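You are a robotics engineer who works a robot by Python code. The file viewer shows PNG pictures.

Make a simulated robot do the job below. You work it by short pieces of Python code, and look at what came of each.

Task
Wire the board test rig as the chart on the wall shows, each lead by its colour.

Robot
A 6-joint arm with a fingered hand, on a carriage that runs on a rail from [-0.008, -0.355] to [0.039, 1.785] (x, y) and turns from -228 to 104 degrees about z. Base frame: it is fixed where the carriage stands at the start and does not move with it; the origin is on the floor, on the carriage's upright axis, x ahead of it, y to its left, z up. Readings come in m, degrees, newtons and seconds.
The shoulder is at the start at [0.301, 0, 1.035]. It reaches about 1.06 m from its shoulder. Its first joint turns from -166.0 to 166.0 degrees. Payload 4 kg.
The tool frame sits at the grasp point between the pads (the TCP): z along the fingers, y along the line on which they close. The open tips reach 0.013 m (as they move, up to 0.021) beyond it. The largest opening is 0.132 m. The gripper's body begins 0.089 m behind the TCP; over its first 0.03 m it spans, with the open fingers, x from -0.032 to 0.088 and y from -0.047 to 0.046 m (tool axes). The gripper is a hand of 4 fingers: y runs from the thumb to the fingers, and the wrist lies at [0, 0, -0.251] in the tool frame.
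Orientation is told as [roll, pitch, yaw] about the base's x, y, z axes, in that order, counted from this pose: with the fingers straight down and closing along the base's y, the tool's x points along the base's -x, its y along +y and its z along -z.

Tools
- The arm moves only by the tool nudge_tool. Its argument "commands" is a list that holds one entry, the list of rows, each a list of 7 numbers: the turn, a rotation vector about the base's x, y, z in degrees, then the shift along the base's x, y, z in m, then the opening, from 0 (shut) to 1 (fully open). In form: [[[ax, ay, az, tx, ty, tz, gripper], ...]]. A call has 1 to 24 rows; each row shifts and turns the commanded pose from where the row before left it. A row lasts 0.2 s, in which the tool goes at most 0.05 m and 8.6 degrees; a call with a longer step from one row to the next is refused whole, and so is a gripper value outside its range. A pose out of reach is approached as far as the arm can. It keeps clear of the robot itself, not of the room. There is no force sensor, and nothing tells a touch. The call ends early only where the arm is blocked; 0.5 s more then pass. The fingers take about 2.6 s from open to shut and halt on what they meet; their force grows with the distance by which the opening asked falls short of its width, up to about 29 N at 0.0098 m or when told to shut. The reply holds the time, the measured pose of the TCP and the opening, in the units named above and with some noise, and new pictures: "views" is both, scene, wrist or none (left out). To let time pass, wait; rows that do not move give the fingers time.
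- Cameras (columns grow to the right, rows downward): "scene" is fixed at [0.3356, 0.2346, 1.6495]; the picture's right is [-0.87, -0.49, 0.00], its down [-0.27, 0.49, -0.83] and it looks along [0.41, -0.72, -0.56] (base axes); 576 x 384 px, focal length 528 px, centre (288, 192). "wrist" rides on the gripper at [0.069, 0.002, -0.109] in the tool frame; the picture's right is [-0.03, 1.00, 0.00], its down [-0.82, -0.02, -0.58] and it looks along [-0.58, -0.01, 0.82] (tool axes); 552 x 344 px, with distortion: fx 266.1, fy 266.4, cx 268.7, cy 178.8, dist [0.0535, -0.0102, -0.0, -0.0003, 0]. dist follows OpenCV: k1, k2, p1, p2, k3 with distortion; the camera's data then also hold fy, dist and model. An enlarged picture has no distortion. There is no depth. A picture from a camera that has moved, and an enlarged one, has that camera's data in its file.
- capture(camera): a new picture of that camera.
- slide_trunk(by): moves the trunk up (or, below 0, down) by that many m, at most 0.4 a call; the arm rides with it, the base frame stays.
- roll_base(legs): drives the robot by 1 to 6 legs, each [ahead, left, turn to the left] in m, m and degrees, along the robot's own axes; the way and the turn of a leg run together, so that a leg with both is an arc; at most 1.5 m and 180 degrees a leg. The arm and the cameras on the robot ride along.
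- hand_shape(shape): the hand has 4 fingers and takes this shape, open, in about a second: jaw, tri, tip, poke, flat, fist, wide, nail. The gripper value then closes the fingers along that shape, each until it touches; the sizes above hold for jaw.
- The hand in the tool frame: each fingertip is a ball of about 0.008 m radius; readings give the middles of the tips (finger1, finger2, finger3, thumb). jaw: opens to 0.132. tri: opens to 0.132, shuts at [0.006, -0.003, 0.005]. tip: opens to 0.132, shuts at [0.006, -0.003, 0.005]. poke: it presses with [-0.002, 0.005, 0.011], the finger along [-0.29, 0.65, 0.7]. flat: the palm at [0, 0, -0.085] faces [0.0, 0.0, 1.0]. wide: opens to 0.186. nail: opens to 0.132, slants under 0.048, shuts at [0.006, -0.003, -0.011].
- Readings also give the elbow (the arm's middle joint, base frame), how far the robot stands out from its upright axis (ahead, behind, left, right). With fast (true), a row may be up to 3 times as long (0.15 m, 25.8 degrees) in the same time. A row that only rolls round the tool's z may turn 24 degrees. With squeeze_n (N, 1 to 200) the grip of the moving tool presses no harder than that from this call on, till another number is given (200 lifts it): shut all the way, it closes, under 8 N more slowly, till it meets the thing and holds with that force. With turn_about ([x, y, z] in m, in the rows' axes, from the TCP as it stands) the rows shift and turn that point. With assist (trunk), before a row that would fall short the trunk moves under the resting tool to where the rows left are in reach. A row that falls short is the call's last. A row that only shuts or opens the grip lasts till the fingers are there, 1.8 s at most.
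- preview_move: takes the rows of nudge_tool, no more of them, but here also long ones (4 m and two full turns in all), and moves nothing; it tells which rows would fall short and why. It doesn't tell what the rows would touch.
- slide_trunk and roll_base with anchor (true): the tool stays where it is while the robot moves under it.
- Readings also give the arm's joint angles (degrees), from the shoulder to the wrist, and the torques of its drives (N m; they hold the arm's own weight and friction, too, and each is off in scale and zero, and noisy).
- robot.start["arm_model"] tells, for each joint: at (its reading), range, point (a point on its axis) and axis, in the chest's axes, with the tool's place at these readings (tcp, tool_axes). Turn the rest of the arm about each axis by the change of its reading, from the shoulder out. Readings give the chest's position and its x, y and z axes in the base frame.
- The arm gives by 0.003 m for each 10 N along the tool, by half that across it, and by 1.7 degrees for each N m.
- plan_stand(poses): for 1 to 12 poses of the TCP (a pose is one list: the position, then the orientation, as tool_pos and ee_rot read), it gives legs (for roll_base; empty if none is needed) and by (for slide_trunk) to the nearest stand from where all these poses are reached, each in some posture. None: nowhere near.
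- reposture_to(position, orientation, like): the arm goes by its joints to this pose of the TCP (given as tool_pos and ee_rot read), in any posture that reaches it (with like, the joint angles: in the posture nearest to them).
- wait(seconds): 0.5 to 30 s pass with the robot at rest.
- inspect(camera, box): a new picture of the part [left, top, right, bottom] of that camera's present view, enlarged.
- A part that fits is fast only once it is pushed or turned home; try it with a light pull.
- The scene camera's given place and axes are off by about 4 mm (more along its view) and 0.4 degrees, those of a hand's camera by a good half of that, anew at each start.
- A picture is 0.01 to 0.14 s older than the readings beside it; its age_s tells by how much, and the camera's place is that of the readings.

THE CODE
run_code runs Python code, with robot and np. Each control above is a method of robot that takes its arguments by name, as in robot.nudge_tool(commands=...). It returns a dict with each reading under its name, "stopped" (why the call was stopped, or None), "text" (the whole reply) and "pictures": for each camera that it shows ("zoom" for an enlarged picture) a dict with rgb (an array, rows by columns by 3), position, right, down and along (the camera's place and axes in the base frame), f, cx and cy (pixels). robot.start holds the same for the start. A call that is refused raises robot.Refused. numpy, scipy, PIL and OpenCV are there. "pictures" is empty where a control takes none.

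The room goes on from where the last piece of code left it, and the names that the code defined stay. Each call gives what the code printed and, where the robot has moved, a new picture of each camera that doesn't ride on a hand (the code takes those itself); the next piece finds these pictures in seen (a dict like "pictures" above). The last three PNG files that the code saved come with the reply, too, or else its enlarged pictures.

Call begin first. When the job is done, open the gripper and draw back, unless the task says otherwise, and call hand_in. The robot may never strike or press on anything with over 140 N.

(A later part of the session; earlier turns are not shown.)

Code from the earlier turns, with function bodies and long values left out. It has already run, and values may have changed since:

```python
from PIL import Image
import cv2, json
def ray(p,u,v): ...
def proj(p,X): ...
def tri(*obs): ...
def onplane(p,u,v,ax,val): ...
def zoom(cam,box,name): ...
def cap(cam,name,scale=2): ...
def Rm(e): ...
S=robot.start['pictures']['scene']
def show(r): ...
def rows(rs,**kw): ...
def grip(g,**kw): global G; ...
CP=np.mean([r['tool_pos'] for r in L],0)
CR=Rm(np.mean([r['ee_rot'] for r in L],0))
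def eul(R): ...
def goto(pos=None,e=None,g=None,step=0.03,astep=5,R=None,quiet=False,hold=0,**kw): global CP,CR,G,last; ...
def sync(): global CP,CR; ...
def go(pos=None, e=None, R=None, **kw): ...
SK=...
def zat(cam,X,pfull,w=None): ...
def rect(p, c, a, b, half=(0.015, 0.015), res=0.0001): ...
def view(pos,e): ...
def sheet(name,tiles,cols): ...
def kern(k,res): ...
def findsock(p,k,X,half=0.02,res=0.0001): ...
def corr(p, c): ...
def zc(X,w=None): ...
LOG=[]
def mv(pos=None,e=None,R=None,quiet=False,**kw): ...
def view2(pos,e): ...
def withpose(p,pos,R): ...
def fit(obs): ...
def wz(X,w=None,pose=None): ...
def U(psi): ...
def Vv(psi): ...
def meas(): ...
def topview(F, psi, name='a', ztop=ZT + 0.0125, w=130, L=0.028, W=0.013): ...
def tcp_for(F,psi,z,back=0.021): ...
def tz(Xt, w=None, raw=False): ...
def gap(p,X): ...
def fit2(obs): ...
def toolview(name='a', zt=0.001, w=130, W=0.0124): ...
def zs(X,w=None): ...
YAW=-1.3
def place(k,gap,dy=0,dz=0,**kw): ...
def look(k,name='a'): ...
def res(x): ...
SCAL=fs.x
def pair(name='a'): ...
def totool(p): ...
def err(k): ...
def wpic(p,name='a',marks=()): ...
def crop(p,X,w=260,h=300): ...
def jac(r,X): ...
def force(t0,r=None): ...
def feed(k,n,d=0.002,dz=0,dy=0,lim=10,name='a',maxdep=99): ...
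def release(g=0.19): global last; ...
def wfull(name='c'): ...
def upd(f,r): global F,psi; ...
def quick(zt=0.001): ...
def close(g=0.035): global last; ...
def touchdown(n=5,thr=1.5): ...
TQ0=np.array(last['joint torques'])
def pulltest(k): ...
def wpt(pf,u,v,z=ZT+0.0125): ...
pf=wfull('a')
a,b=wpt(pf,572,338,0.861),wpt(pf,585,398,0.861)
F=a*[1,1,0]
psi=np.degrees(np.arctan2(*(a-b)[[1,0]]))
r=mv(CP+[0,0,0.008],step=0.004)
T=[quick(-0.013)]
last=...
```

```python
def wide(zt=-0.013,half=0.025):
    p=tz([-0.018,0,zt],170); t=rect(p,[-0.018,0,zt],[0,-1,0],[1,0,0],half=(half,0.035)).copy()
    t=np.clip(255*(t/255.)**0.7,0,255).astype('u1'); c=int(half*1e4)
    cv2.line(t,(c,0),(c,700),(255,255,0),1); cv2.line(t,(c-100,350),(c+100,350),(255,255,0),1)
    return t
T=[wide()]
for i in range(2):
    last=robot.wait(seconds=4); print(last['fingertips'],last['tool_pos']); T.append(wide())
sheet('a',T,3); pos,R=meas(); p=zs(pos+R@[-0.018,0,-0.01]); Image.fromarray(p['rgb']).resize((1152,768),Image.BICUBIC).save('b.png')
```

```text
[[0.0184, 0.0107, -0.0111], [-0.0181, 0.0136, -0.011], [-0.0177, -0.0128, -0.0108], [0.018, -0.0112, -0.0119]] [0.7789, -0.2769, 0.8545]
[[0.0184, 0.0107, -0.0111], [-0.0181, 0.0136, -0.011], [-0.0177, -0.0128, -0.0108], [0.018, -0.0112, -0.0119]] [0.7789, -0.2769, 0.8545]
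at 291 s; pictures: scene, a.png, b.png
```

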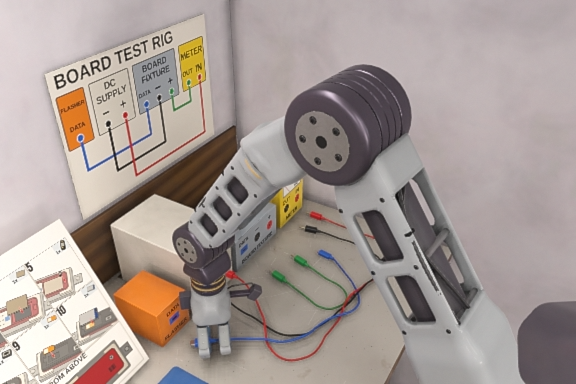

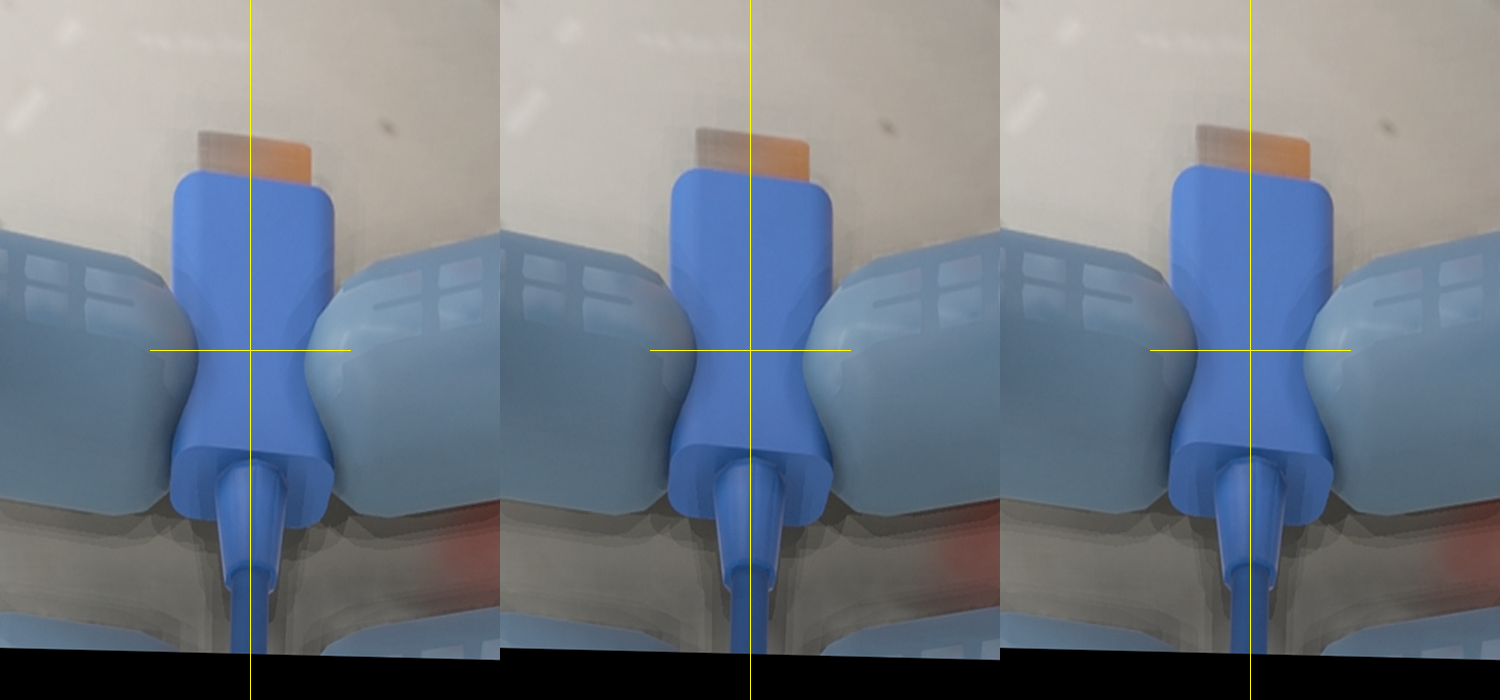

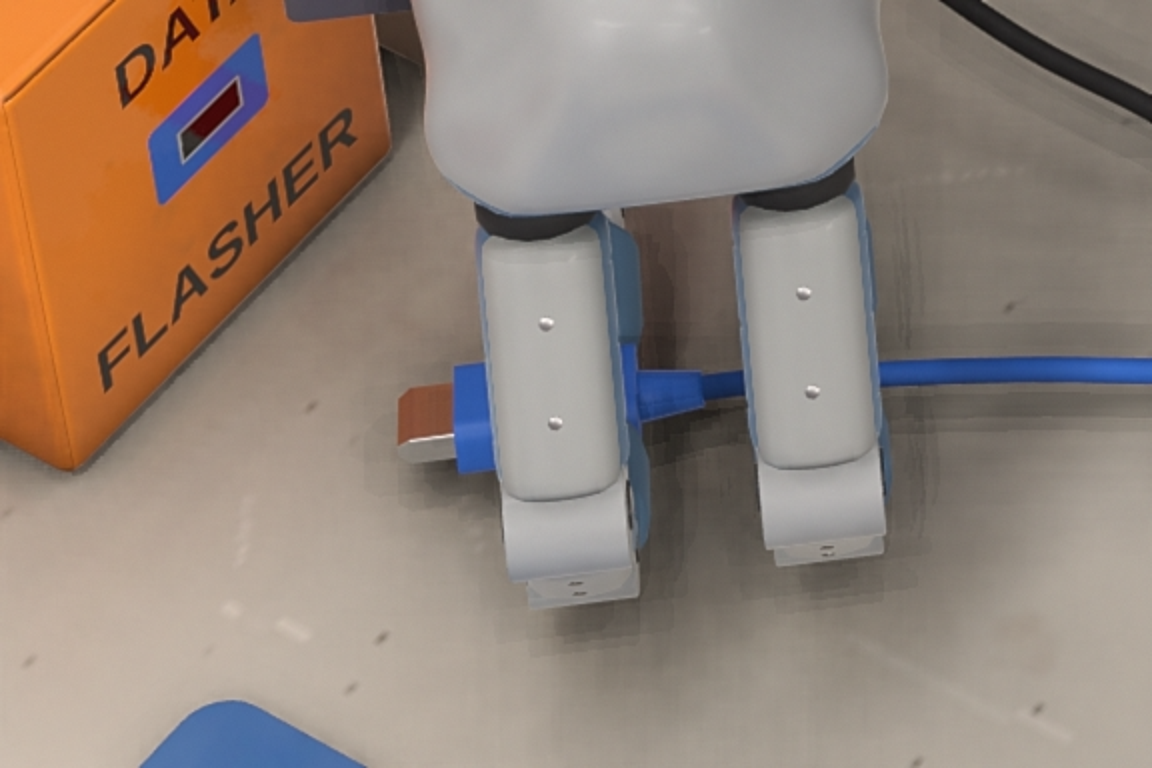

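```python
print(onplane(corr(S,SCAL),150,358,2,0.85))
tip_t=np.array([-0.0442,-0.0003,-0.0075])
mv(CP+[0,0,0.03],step=0.008); mv([0.785,-0.265,0.886],[-5.5,0,YAW+0.6],step=0.008,astep=4); place('flash',0.012,step=0.005)
e,p=err('flash'); print(e); pos,R=meas(); wpic(p,marks=[pos+R@tip_t]); Image.fromarray(wide()).save('b.png'); print(last['fingertips'])
```

```text
[ 0.8658 -0.1927  0.85  ]
t 292.3 cmd [ 0.7794 -0.2789  0.883 ] [ 0.   0.  38.5] dev mm [0.8 1.9 2.8] [ 0.3  0.3 -0.2] w 0.0081 tq [0.78, -19.58, -0.02, -7.69, 0.02, 0.07, 0.01]
t 294.7 cmd [ 0.785 -0.265  0.886] [-5.5  0.  -0.7] dev mm [1.9 2.2 1.6] [ 0.3 -0.2 -0.1] w 0.0079 tq [0.83, -19.47, -0.02, -7.81, -0.02, 0.13, 0.05]
t 295.9 cmd [ 0.8022 -0.2615  0.8869] [-5.5  0.  -0.7] dev mm [1.  1.2 2.1] [ 0.3 -0.1 -0.1] w 0.0079 tq [-0.31, -20.71, -0.05, -7.63, -0.06, 0.11, 0.07]
[11.0738 -0.5745 -0.4012]
[[0.0184, 0.0107, -0.0111], [-0.0181, 0.0136, -0.011], [-0.0177, -0.0128, -0.0108], [0.0182, -0.012, -0.0112]]
at 296 s; pictures: scene, a.png, b.png
```

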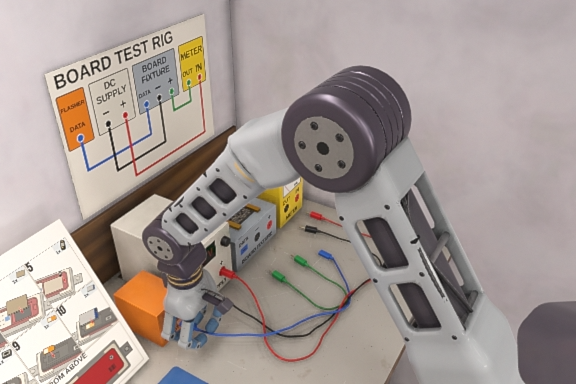

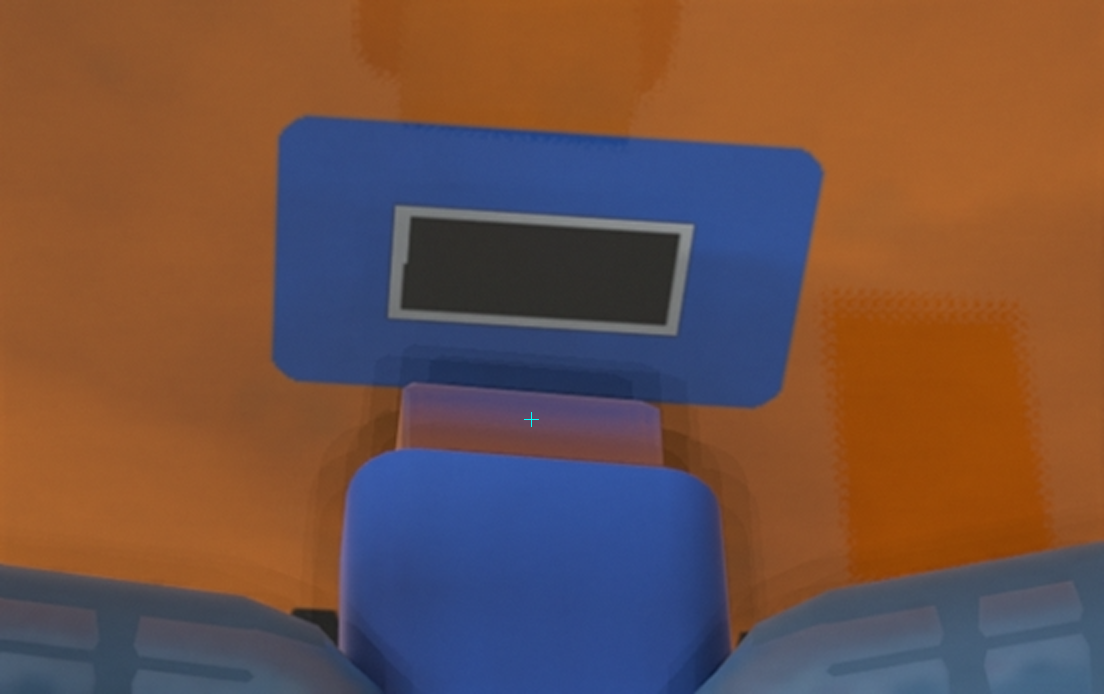

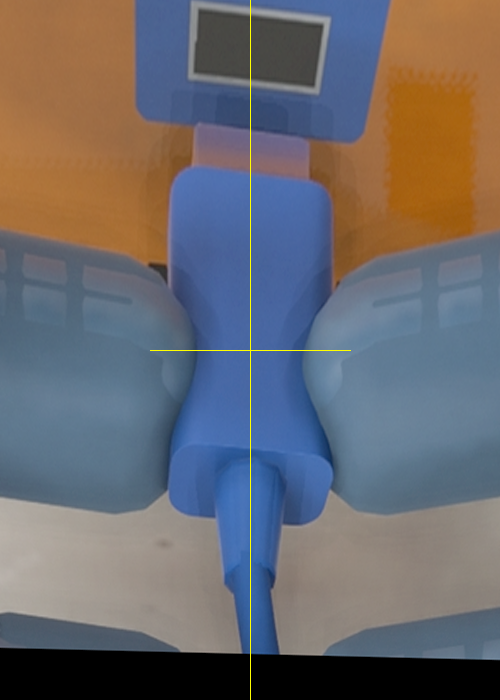

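```python
def turn(e,**kw):
    X=CP+CR@tip_t; Rn=Rm(e); return mv(X-Rn@tip_t,R=Rn,**kw)
turn([-7,0,YAW+0.6],quiet=True); mv(CP+0.0065*U(YAW)-0.0007*Vv(YAW),step=0.004)
e,p=err('flash'); print(e); pos,R=meas(); wpic(p,marks=[pos+R@tip_t])
```

```text
t 297.4 cmd [ 0.8087 -0.2626  0.8869] [-7.   0.  -0.7] dev mm [ 1.4  1.6 -0.9] [ 0.3 -0.2 -0.1] w 0.0079 tq [0.51, -20.86, -0.22, -7.82, -0.07, -0.02, 0.03]
[ 4.1837 -0.6271  0.6343]
at 297 s; pictures: scene, a.png
```

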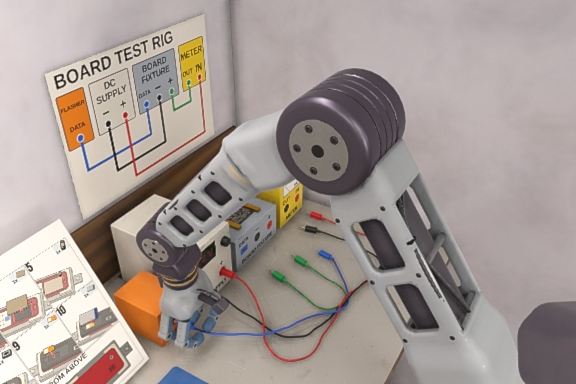

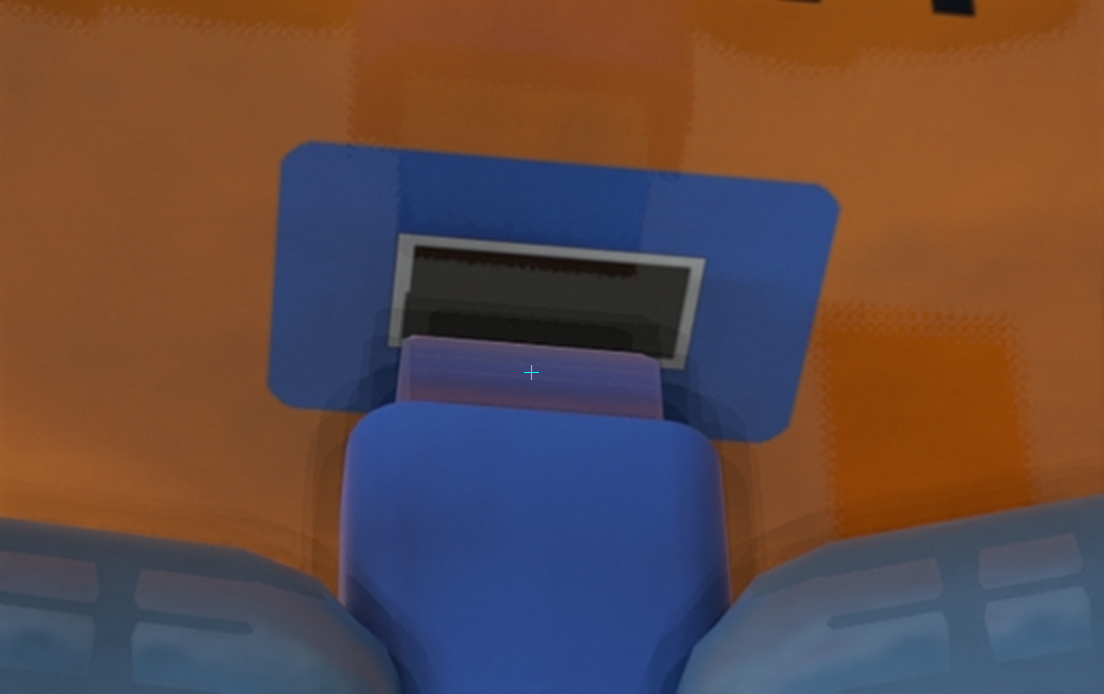

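```python
mv(CP+0.001*U(YAW)-0.0010*Vv(YAW)+[0,0,0.0003])
e,p=err('flash'); print(e); pos,R=meas(); wpic(p,marks=[pos+R@tip_t])
```

```text
t 297.9 cmd [ 0.8097 -0.2636  0.8872] [-7.   0.  -0.7] dev mm [-1.1  1.3  0.3] [ 0.3 -0.2 -0.1] w 0.0079 tq [0.62, -20.66, -0.15, -7.67, -0.06, 0.18, 0.02]
[ 5.6742 -0.1932 -1.9657]
at 298 s; pictures: scene, a.png
```

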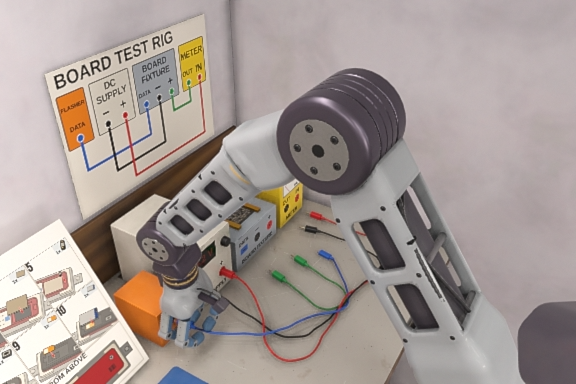

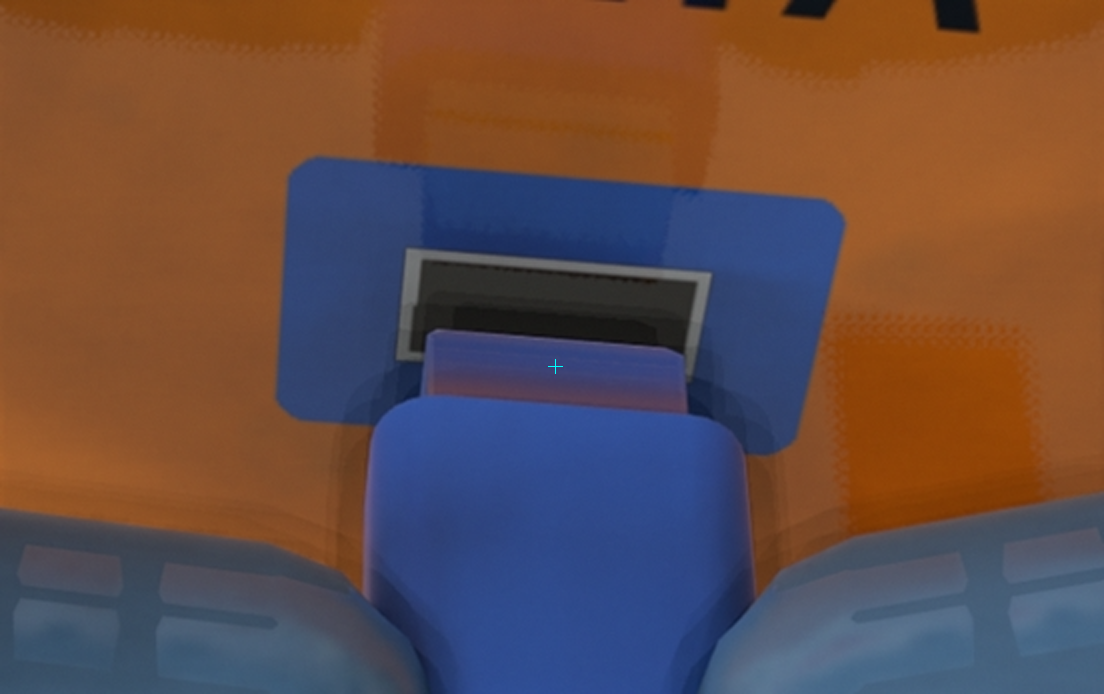

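```python
def crop(p,X,w=320,h=300):
    u,v=proj(p,X); M=np.float32([[1,0,w/2-u],[0,1,h/2-v]]); return cv2.warpAffine(p['rgb'],M,(w,h))[::-1,::-1].copy()
def feed(k,n,d=0.002,dz=0,dy=0,lim=10,name='a',maxdep=99,cx=-0.042):
    T=[]
    for i in range(n):
        r=mv(CP+d*U(YAW)+dy*Vv(YAW)+[0,0,dz],quiet=True); pos,R=meas(); Fo=force(TQ0)
        dep=(pos+R@tip_t-SK[k])@U(YAW)*1000; dc=(CP+CR@tip_t-SK[k])@U(YAW)*1000
        print(f'depth cmd {dc:.1f} read {dep:.1f}','dev',(LOG[-1][1]*1000).round(1),LOG[-1][2].round(1),'F',Fo.round(1))
        X=pos+R@(tip_t*[0,1,1]+[cx,0,0]); p=wz(X,None,(pos,R)); t=crop(p,X); cv2.putText(t,f'{dc:.1f}',(2,16),0,0.6,(0,255,255)); T.append(t)
        if abs(Fo[0])>lim or dep>maxdep: print('limit'); break
    sheet(name,T,min(4,len(T)))
TQ0=np.array(last['joint torques']); feed('flash',6,d=0.0015,dz=-0.00007,lim=3.5)
```

```text
depth cmd -3.0 read -4.8 dev [-1.7  3.5  1.2] [ 0.3 -0.2 -0.1] F [ 0.5 -0.5 -0.2]
depth cmd -1.5 read -1.8 dev [-0.2  2.2  0.2] [ 0.3 -0.2 -0.1] F [ 0.1 -0.1  1. ]
depth cmd -0.0 read -1.1 dev [-1.1  1.6  1.4] [ 0.3 -0.1 -0.1] F [3.6 0.1 0.4]
limit
at 300 s; pictures: scene, a.png
```

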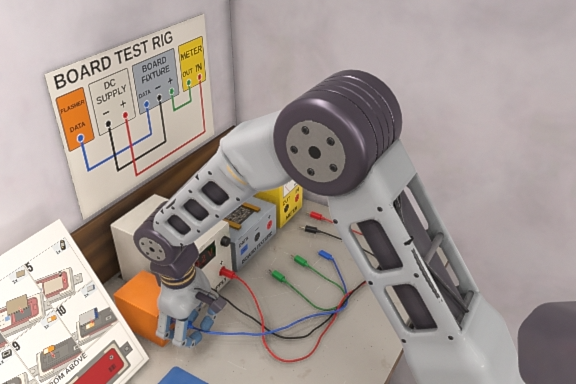

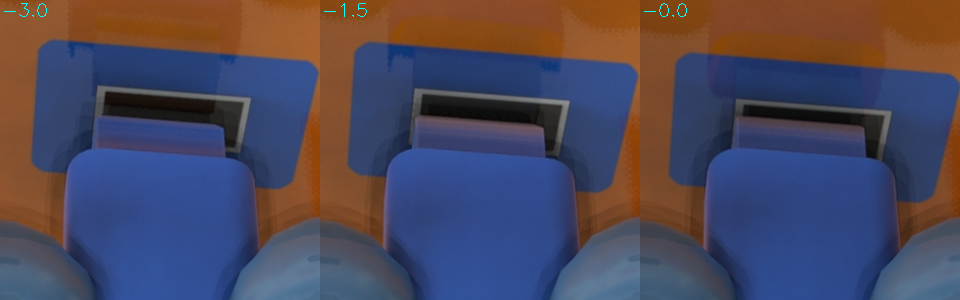

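```python
mv(CP-0.001*U(YAW)-0.0011*Vv(YAW)); e,p=err('flash'); wpic(p,'b'); feed('flash',2,d=0.0012,lim=3.5)
```

```text
t 300.0 cmd [ 0.8132 -0.2648  0.887 ] [-7.   0.  -0.7] dev mm [ 0.3  2.3 -0. ] [ 0.3 -0.2 -0.1] w 0.0079 tq [1.18, -20.7, -0.07, -7.57, -0.27, 0.06, 0.08]
depth cmd 0.2 read 0.8 dev [0.6 1.7 0.5] [ 0.3 -0.1 -0.1] F [ 2.5 -0.2  0.7]
depth cmd 1.4 read 1.1 dev [-0.3  1.9  0.7] [ 0.4 -0.2 -0.1] F [ 4.4 -0.2  1.3]
limit
at 301 s; pictures: scene, b.png, a.png
```

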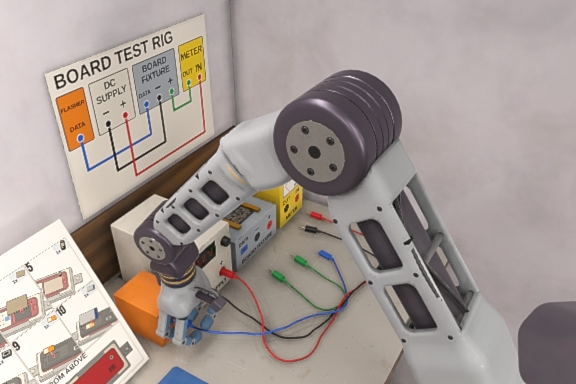

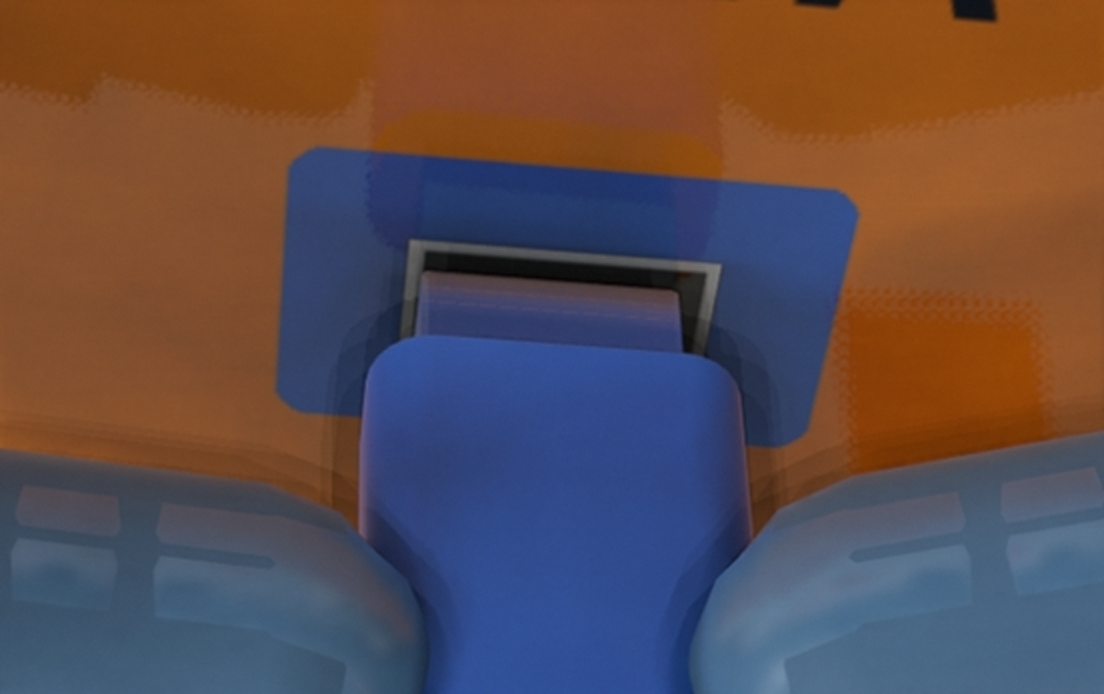

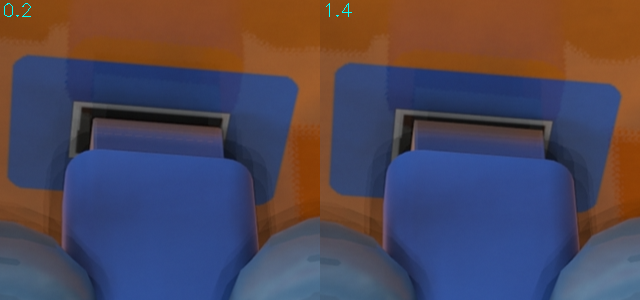

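```python
feed('flash',4,d=0.0012,lim=8); print(last['fingertips'])
```

```text
depth cmd 2.6 read 1.6 dev [-1.   2.   0.5] [ 0.4 -0.2 -0.1] F [ 6.2 -0.4  0.4]
depth cmd 3.8 read 2.7 dev [-1.1  2.1  0.6] [ 0.4 -0.2 -0.1] F [6.8 0.4 0.7]
depth cmd 5.0 read 2.7 dev [-2.3  2.1  0.7] [ 0.4 -0.2 -0.1] F [7.  0.2 0.8]
depth cmd 6.2 read 4.3 dev [-1.9  1.7  1.3] [ 0.4 -0.2 -0.1] F [10.9  0.  -0.6]
limit
[[0.0184, 0.0107, -0.0111], [-0.0181, 0.0136, -0.011], [-0.0177, -0.0128, -0.0108], [0.0182, -0.012, -0.0112]]
at 303 s; pictures: scene, a.png
```

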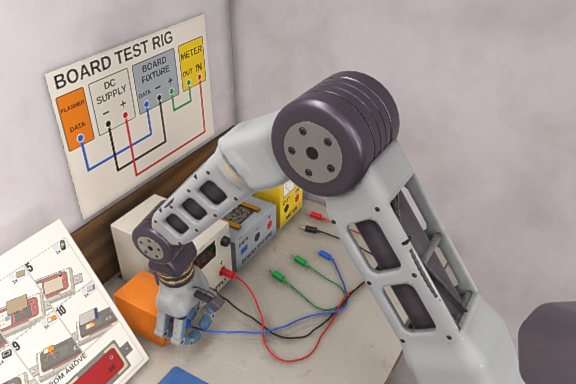

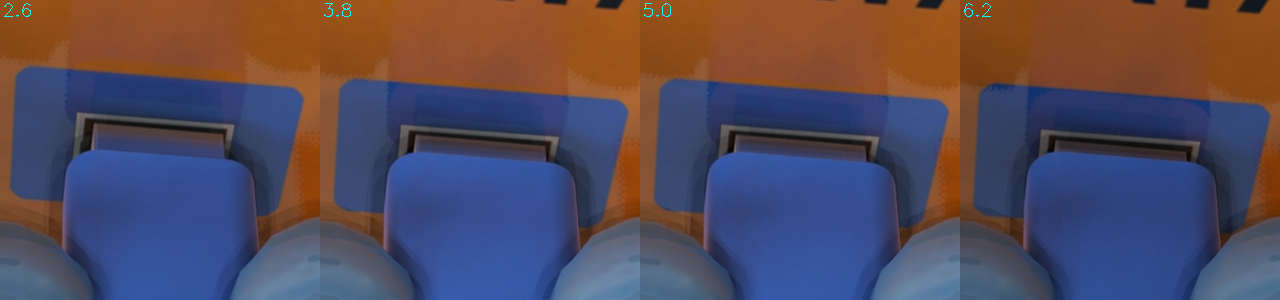

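```python
feed('flash',8,d=0.0013,lim=20,maxdep=11.5); print(last['fingertips']); Image.fromarray(wide()).save('b.png')
```

```text
depth cmd 7.5 read 4.6 dev [-2.9  1.6  1.6] [ 0.4 -0.2 -0.1] F [11.3 -0.3  0. ]
depth cmd 8.8 read 5.3 dev [-3.4  2.4  0.5] [ 0.4 -0.3 -0.1] F [ 9.4 -0.2 -0.8]
depth cmd 10.1 read 7.3 dev [-2.7  3.8  0.4] [ 0.4 -0.3 -0.1] F [ 9.1  0.3 -0. ]
depth cmd 11.4 read 7.6 dev [-3.7  3.8  0.6] [ 0.4 -0.2 -0.1] F [11.3  0.3 -0.5]
depth cmd 12.7 read 7.8 dev [-4.8  4.   0.7] [ 0.4 -0.1 -0.2] F [13.8  0.2  1.3]
depth cmd 14.0 read 7.8 dev [-6.1  4.   0.7] [ 0.4 -0.1 -0.2] F [13.7  0.1  1.2]
depth cmd 15.3 read 10.2 dev [-5.1  1.9  0.6] [ 0.3  0.1 -0.1] F [18.3 -2.2  0.8]
depth cmd 16.6 read 10.6 dev [-6.   1.9  0.6] [ 0.3  0.1 -0. ] F [21.1 -2.9  0.5]
limit
[[0.0184, 0.0107, -0.0111], [-0.0181, 0.0136, -0.011], [-0.0177, -0.0128, -0.0108], [0.0182, -0.012, -0.0112]]
at 308 s; pictures: scene, a.png, b.png
```

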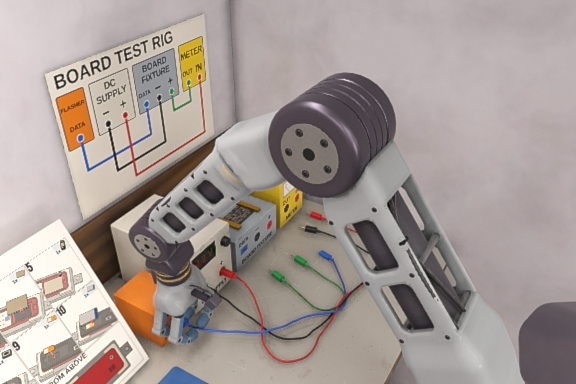

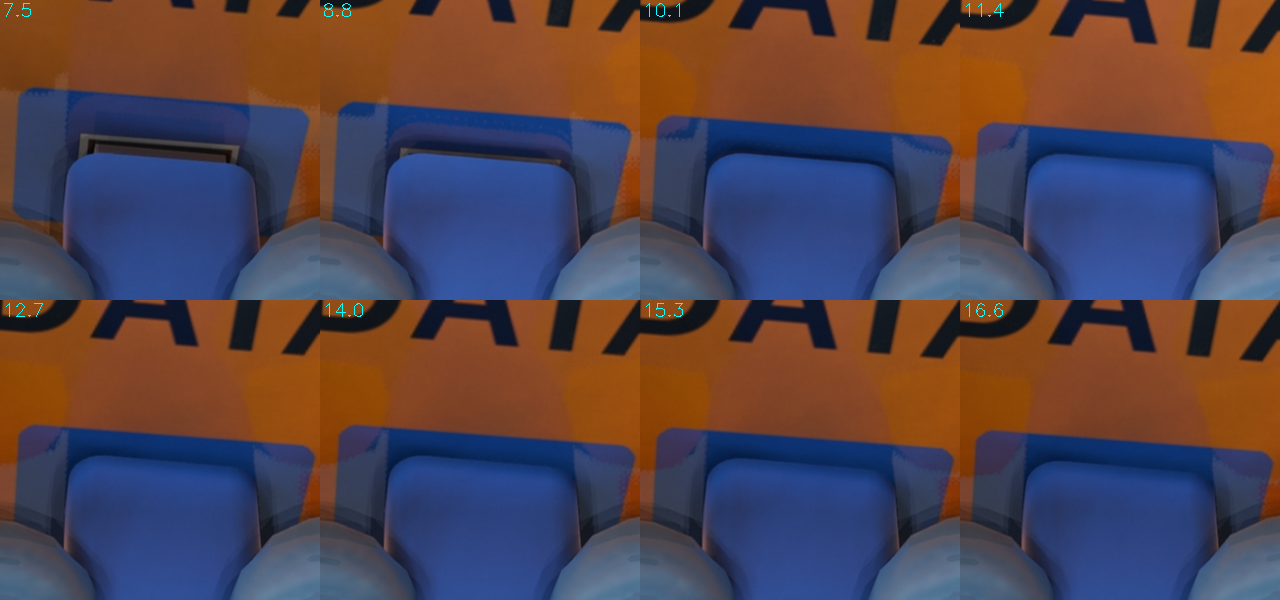

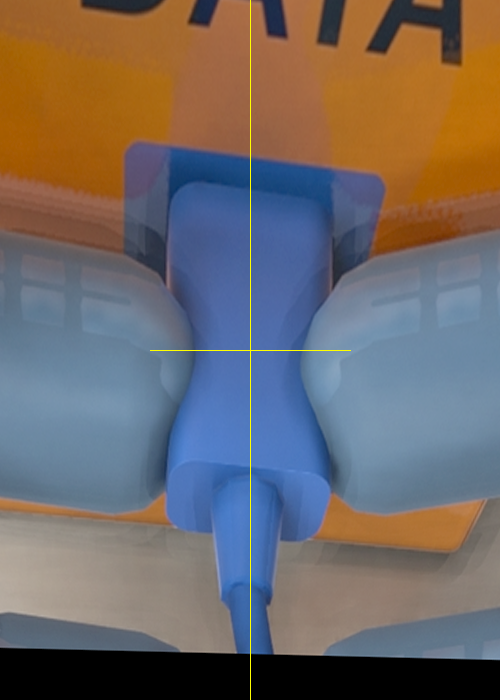

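```python
pulltest('flash')
grip(0.22); last=robot.wait(seconds=1.0); print(last['grip_width'],last['fingertips'])
mv(CP-0.006*U(YAW)+[0,0,0.002],step=0.004); mv(CP+[-0.015,0,0.04],[0,0,YAW],step=0.008)
mv([0.73,-0.50,0.98],step=0.025)
r=robot.hand_shape(shape='jaw'); G=1.0; last=r
p=zs(SK['flash']-[0.02,0.02,0]); Image.fromarray(p['rgb']).resize((1152,768),Image.BICUBIC).save('a.png'); mv([0.70,-0.60,0.98],step=0.025); pf=wfull()
```

```text
pull [ 6.1 -2.1  1.1] 9.9
pull [ 2.4 -0.6  1.2] 9.6
pull [-2.1  0.3  1.8] 8.5
[ 5.6 -2.5  0.7]
0.0281 [[0.0182, 0.0218, -0.0107], [-0.0178, 0.0223, -0.0106], [-0.0179, -0.0215, -0.0113], [0.0171, -0.0229, -0.0113]]
t 314.5 cmd [ 0.8183 -0.2649  0.889 ] [-7.   0.  -0.7] dev mm [2.4 1.4 0.5] [ 0.2 -0.1 -0.2] w 0.0281 tq [0.84, -22.2, 0.05, -7.69, -0.06, 0.16, 0.01]
t 316.1 cmd [ 0.8033 -0.2649  0.929 ] [ 0.   0.  -1.3] dev mm [-0.6  2.4  1.3] [ 0.4 -0.1  0.2] w 0.0281 tq [-0.04, -19.78, -0.02, -8.06, -0.06, 0.16, 0.07]
t 318.8 cmd [ 0.73 -0.5   0.98] [ 0.   0.  -1.3] dev mm [-0.2  1.8 -1.1] [ 0.4 -0.1  0. ] w 0.0281 tq [-0.04, -19.78, 0.17, -8.32, -0.14, -0.04, 0.09]
t 321.2 cmd [ 0.7  -0.6   0.98] [ 0.   0.  -1.3] dev mm [ 2.1  1.2 -0.3] [ 0.3 -0.   0.1] w 0.1313 tq [0.28, -21.04, 0.15, -9.1, -0.14, -0.02, 0.08]
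at 321 s; pictures: scene, x.png, a.png, c.png
```

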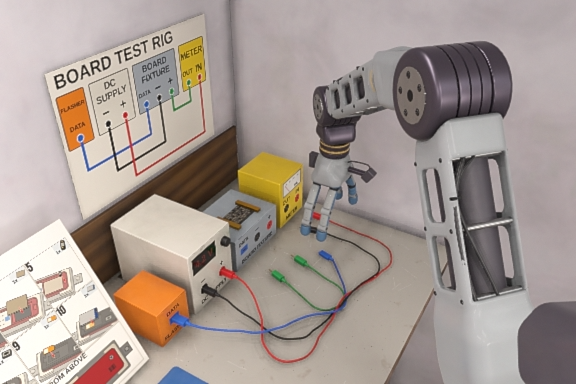

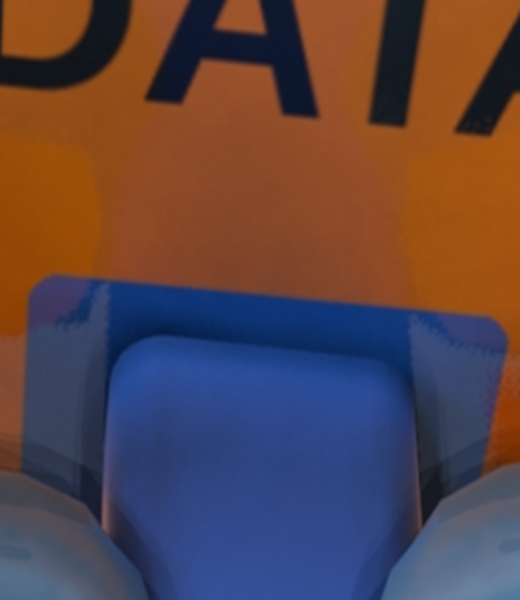

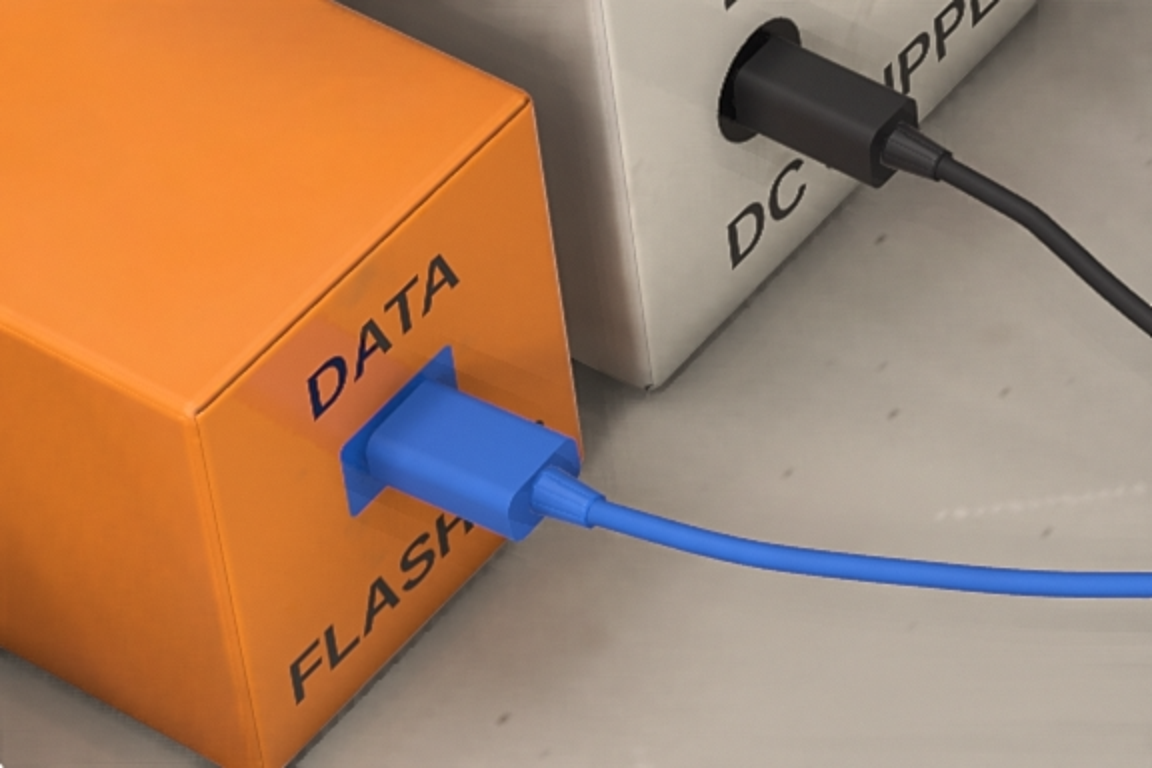

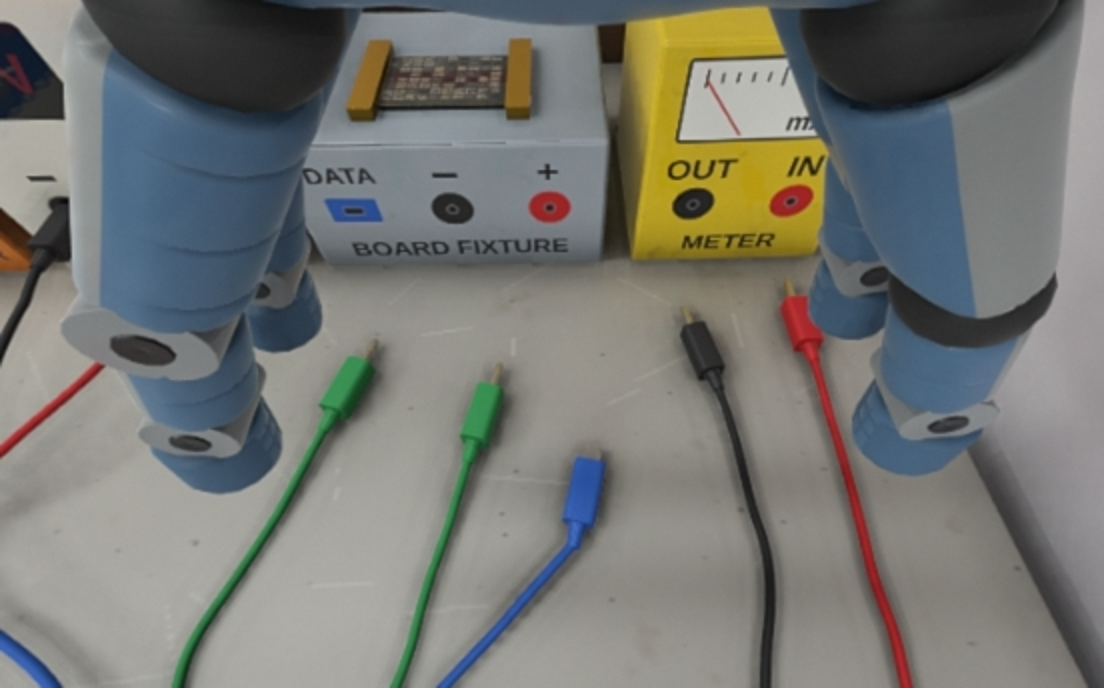

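```python
PL={}
for n,(f_,r_) in dict(grnL=((362,360),(336,410)),grnR=((489,386),(476,436)),bluR=((590,459),(579,517)),blkR=((693,324),(709,368)),redR=((794,297),(807,339))).items():
    a,b=wpt(pf,*f_),wpt(pf,*r_); PL[n]=(a*[1,1,0],np.degrees(np.arctan2(*(a-b)[[1,0]]))); print(n,a,PL[n][1].round(1),np.linalg.norm(a-b).round(4))
print('table edge',wpt(pf,968,452,0.85),wpt(pf,1076,686,0.85),'shadow',wpt(pf,985,452,0.85))
Sc=corr(S,SCAL); print([onplane(Sc,*uv,2,0.85) for uv in((452,248),(305,198),(380,223))])
pos,R=meas(); p=zs(pos+R@[0,0,-0.2],170); Image.fromarray(p['rgb']).resize((1152,768),Image.BICUBIC).save('a.png'); print(p['f']*2/((pos+R@[0,0,-0.25]-p['position'])@p['along']),proj(p,pos+R@[0,0,-0.251])*2,last['joint angles'])
p=zs([0.68,-0.55,0.85],220); Image.fromarray(p['rgb']).resize((1152,768),Image.BICUBIC).save('b.png')
```

```text
grnL [ 0.7797 -0.4985  0.8625] -14.6 0.0283
grnR [ 0.7615 -0.5627  0.8625] -10.7 0.0263
bluR [ 0.7221 -0.6092  0.8625] -14.4 0.0257
blkR [ 0.7937 -0.6685  0.8625] 6.2 0.0273
redR [ 0.8089 -0.7258  0.8625] -2.9 0.0275
table edge [ 0.7238 -0.7845  0.85  ] [ 0.6356 -0.7789  0.85  ] shadow [ 0.7236 -0.792   0.85  ]
[array([ 0.4652, -0.78  ,  0.85  ]), array([ 0.8601, -0.7919,  0.85  ]), array([ 0.6468, -0.7874,  0.85  ])]
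3601.070805821655 [589.261  221.8686] [43.7, 26.2, 0.0, 96.1, 0.3, 58.0, -132.9]
at 321 s; pictures: a.png, b.png
```

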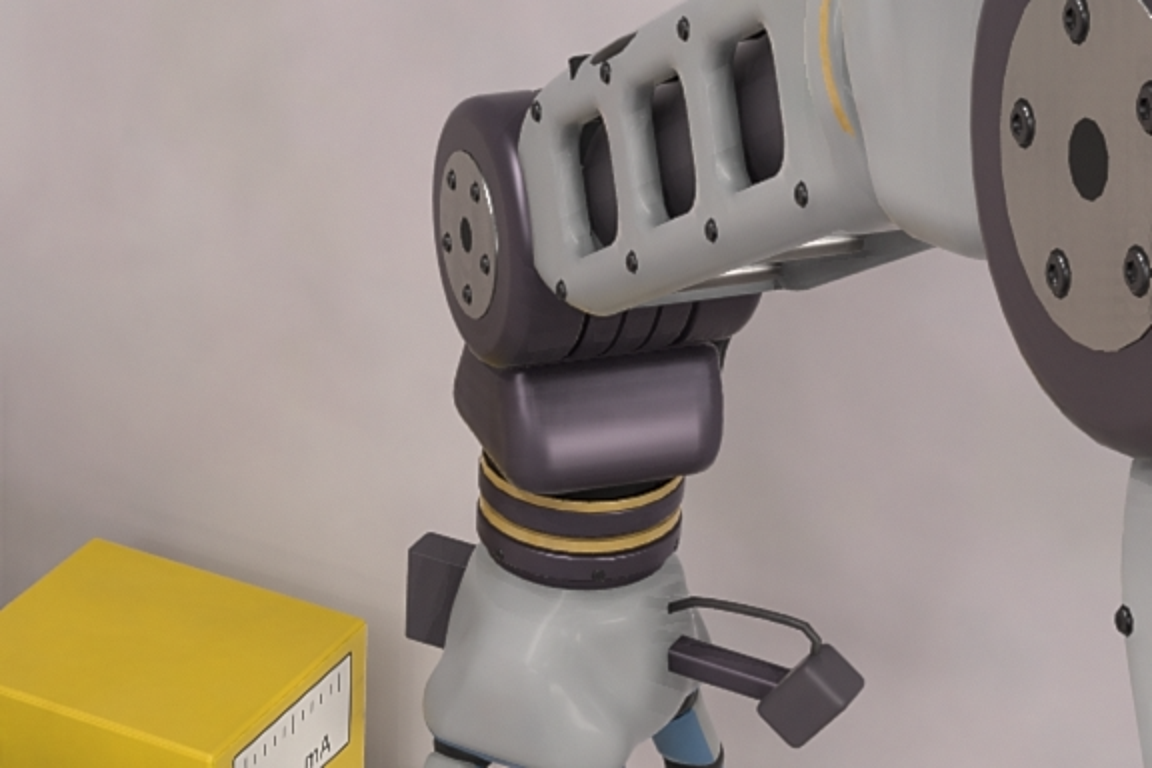

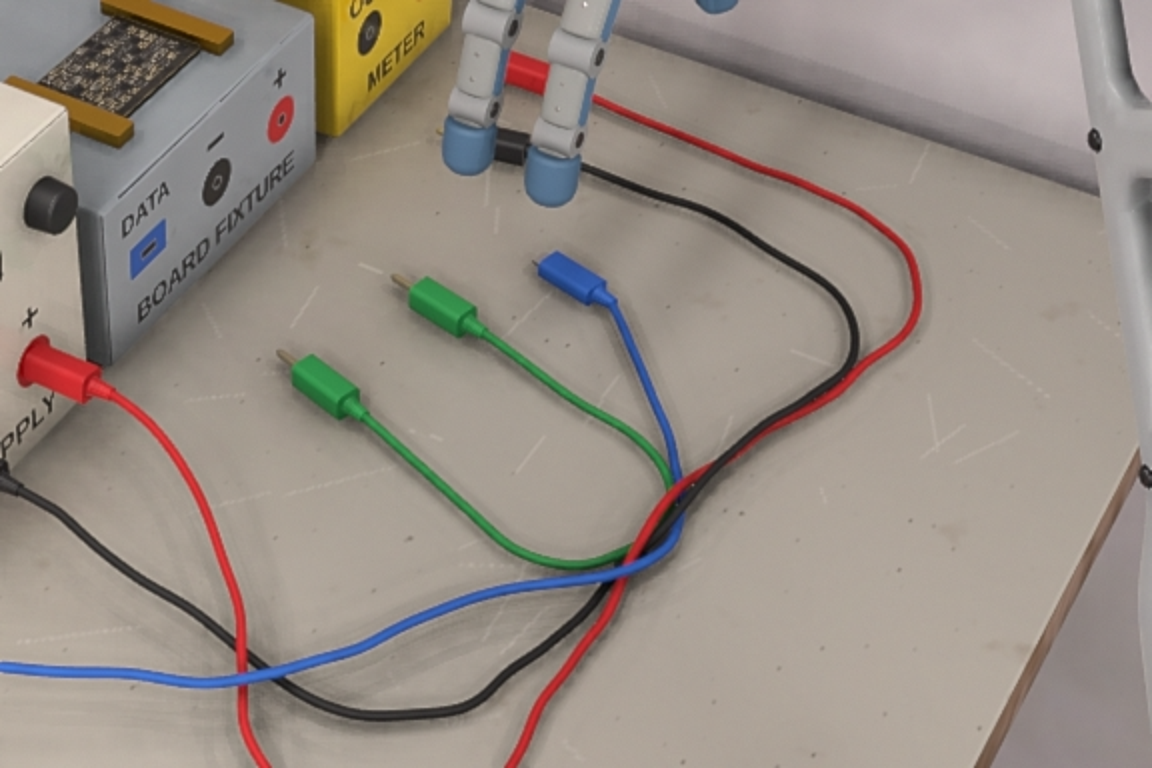

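```python
pw0=robot.start['pictures']['wrist']; im=Image.fromarray(pw0['rgb']).crop((120,0,260,220)).resize((560,880),Image.BICUBIC); im.save('b.png')
for uv in((164,2),(175,2),(183,100),(191,100),(195,165),(203,165)): print(uv,onplane(pw0,*uv,2,0.0),onplane(pw0,*uv,2,0.08))
F,psi=PL['redR']; rows([[0,0,0,0,0,0,0.17]],squeeze_n=200); G=0.17; last=robot.wait(seconds=1.0)
mv([0.75,-0.70,0.94],[-3,0,psi],step=0.02); print(last['text'].split('stands out')[1][:40]); wfull('a')
```

```text
(164, 2) [ 0.1391 -0.8165  0.    ] [ 0.1364 -0.7908  0.08  ]
(175, 2) [ 0.1395 -0.7745  0.    ] [ 0.1367 -0.7515  0.08  ]
(183, 100) [ 0.5155 -0.8277  0.    ] [ 0.4887 -0.8013  0.08  ]
(191, 100) [ 0.5161 -0.7902 -0.    ] [ 0.4893 -0.7662  0.08  ]
(195, 165) [ 0.8771 -0.8394 -0.    ] [ 0.8271 -0.8122  0.08  ]
(203, 165) [ 0.8781 -0.7955  0.    ] [ 0.8281 -0.7711  0.08  ]
t 326.6 cmd [ 0.75 -0.7   0.94] [-3.   0.  -2.9] dev mm [ 3.1  2.  -3.4] [ 0.3 -0.  -0.1] w 0.0215 tq [0.23, -26.72, -0.12, -9.3, -0.16, 0.08, 0.13]
: [0.82, 0.3, 2.226, 0.543]
chest positi
at 327 s; pictures: scene, b.png, a.png
```

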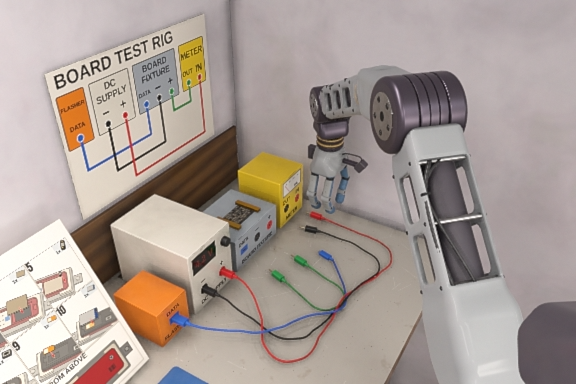

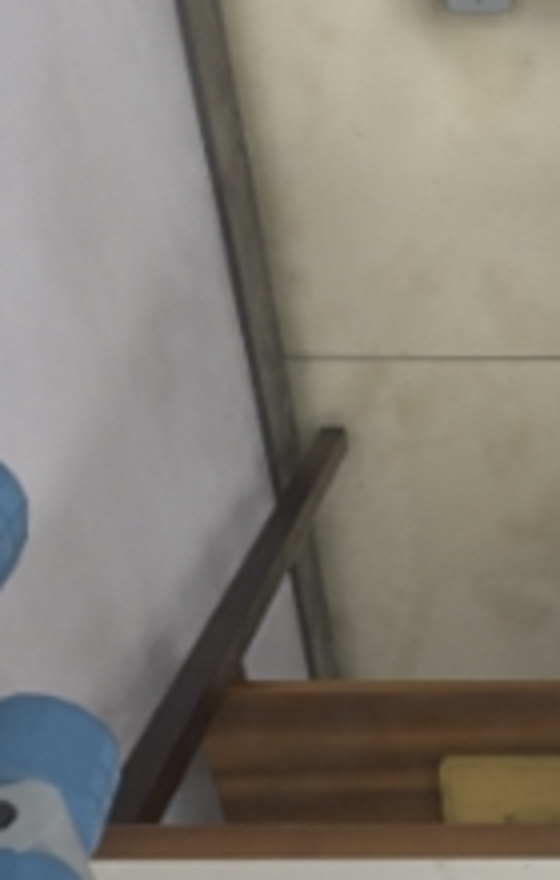

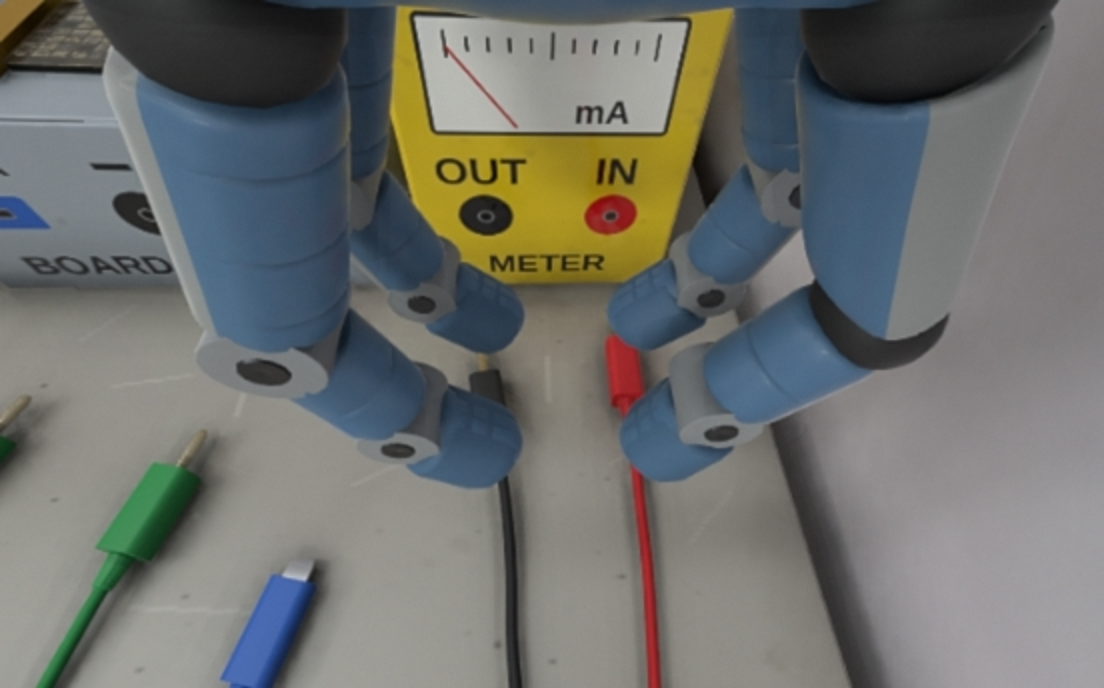

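```python
mv(tcp_for(F,psi,0.92),[-1,0,psi],step=0.01); mv(tcp_for(F,psi,0.888),step=0.01); print(last['stands out'],last['robot x, y, heading']); topview(F,psi,W=0.0124)
```

```text
t 327.8 cmd [ 0.7699 -0.7238  0.92  ] [-1.  -0.  -2.9] dev mm [ 1.7  0.2 -0.8] [ 0.2 -0.   0. ] w 0.0215 tq [0.3, -29.29, 0.05, -8.96, -0.13, 0.0, 0.15]
t 328.9 cmd [ 0.7699 -0.7238  0.888 ] [-1.  -0.  -2.9] dev mm [ 0.3  1.6 -0.7] [ 0.2 -0.   0. ] w 0.0215 tq [0.16, -29.64, 0.04, -9.01, -0.07, -0.04, 0.11]
[0.838, 0.3, 2.226, 0.569] [-0.0059, -0.2108, -0.3]
at 329 s; pictures: scene, a.png
```

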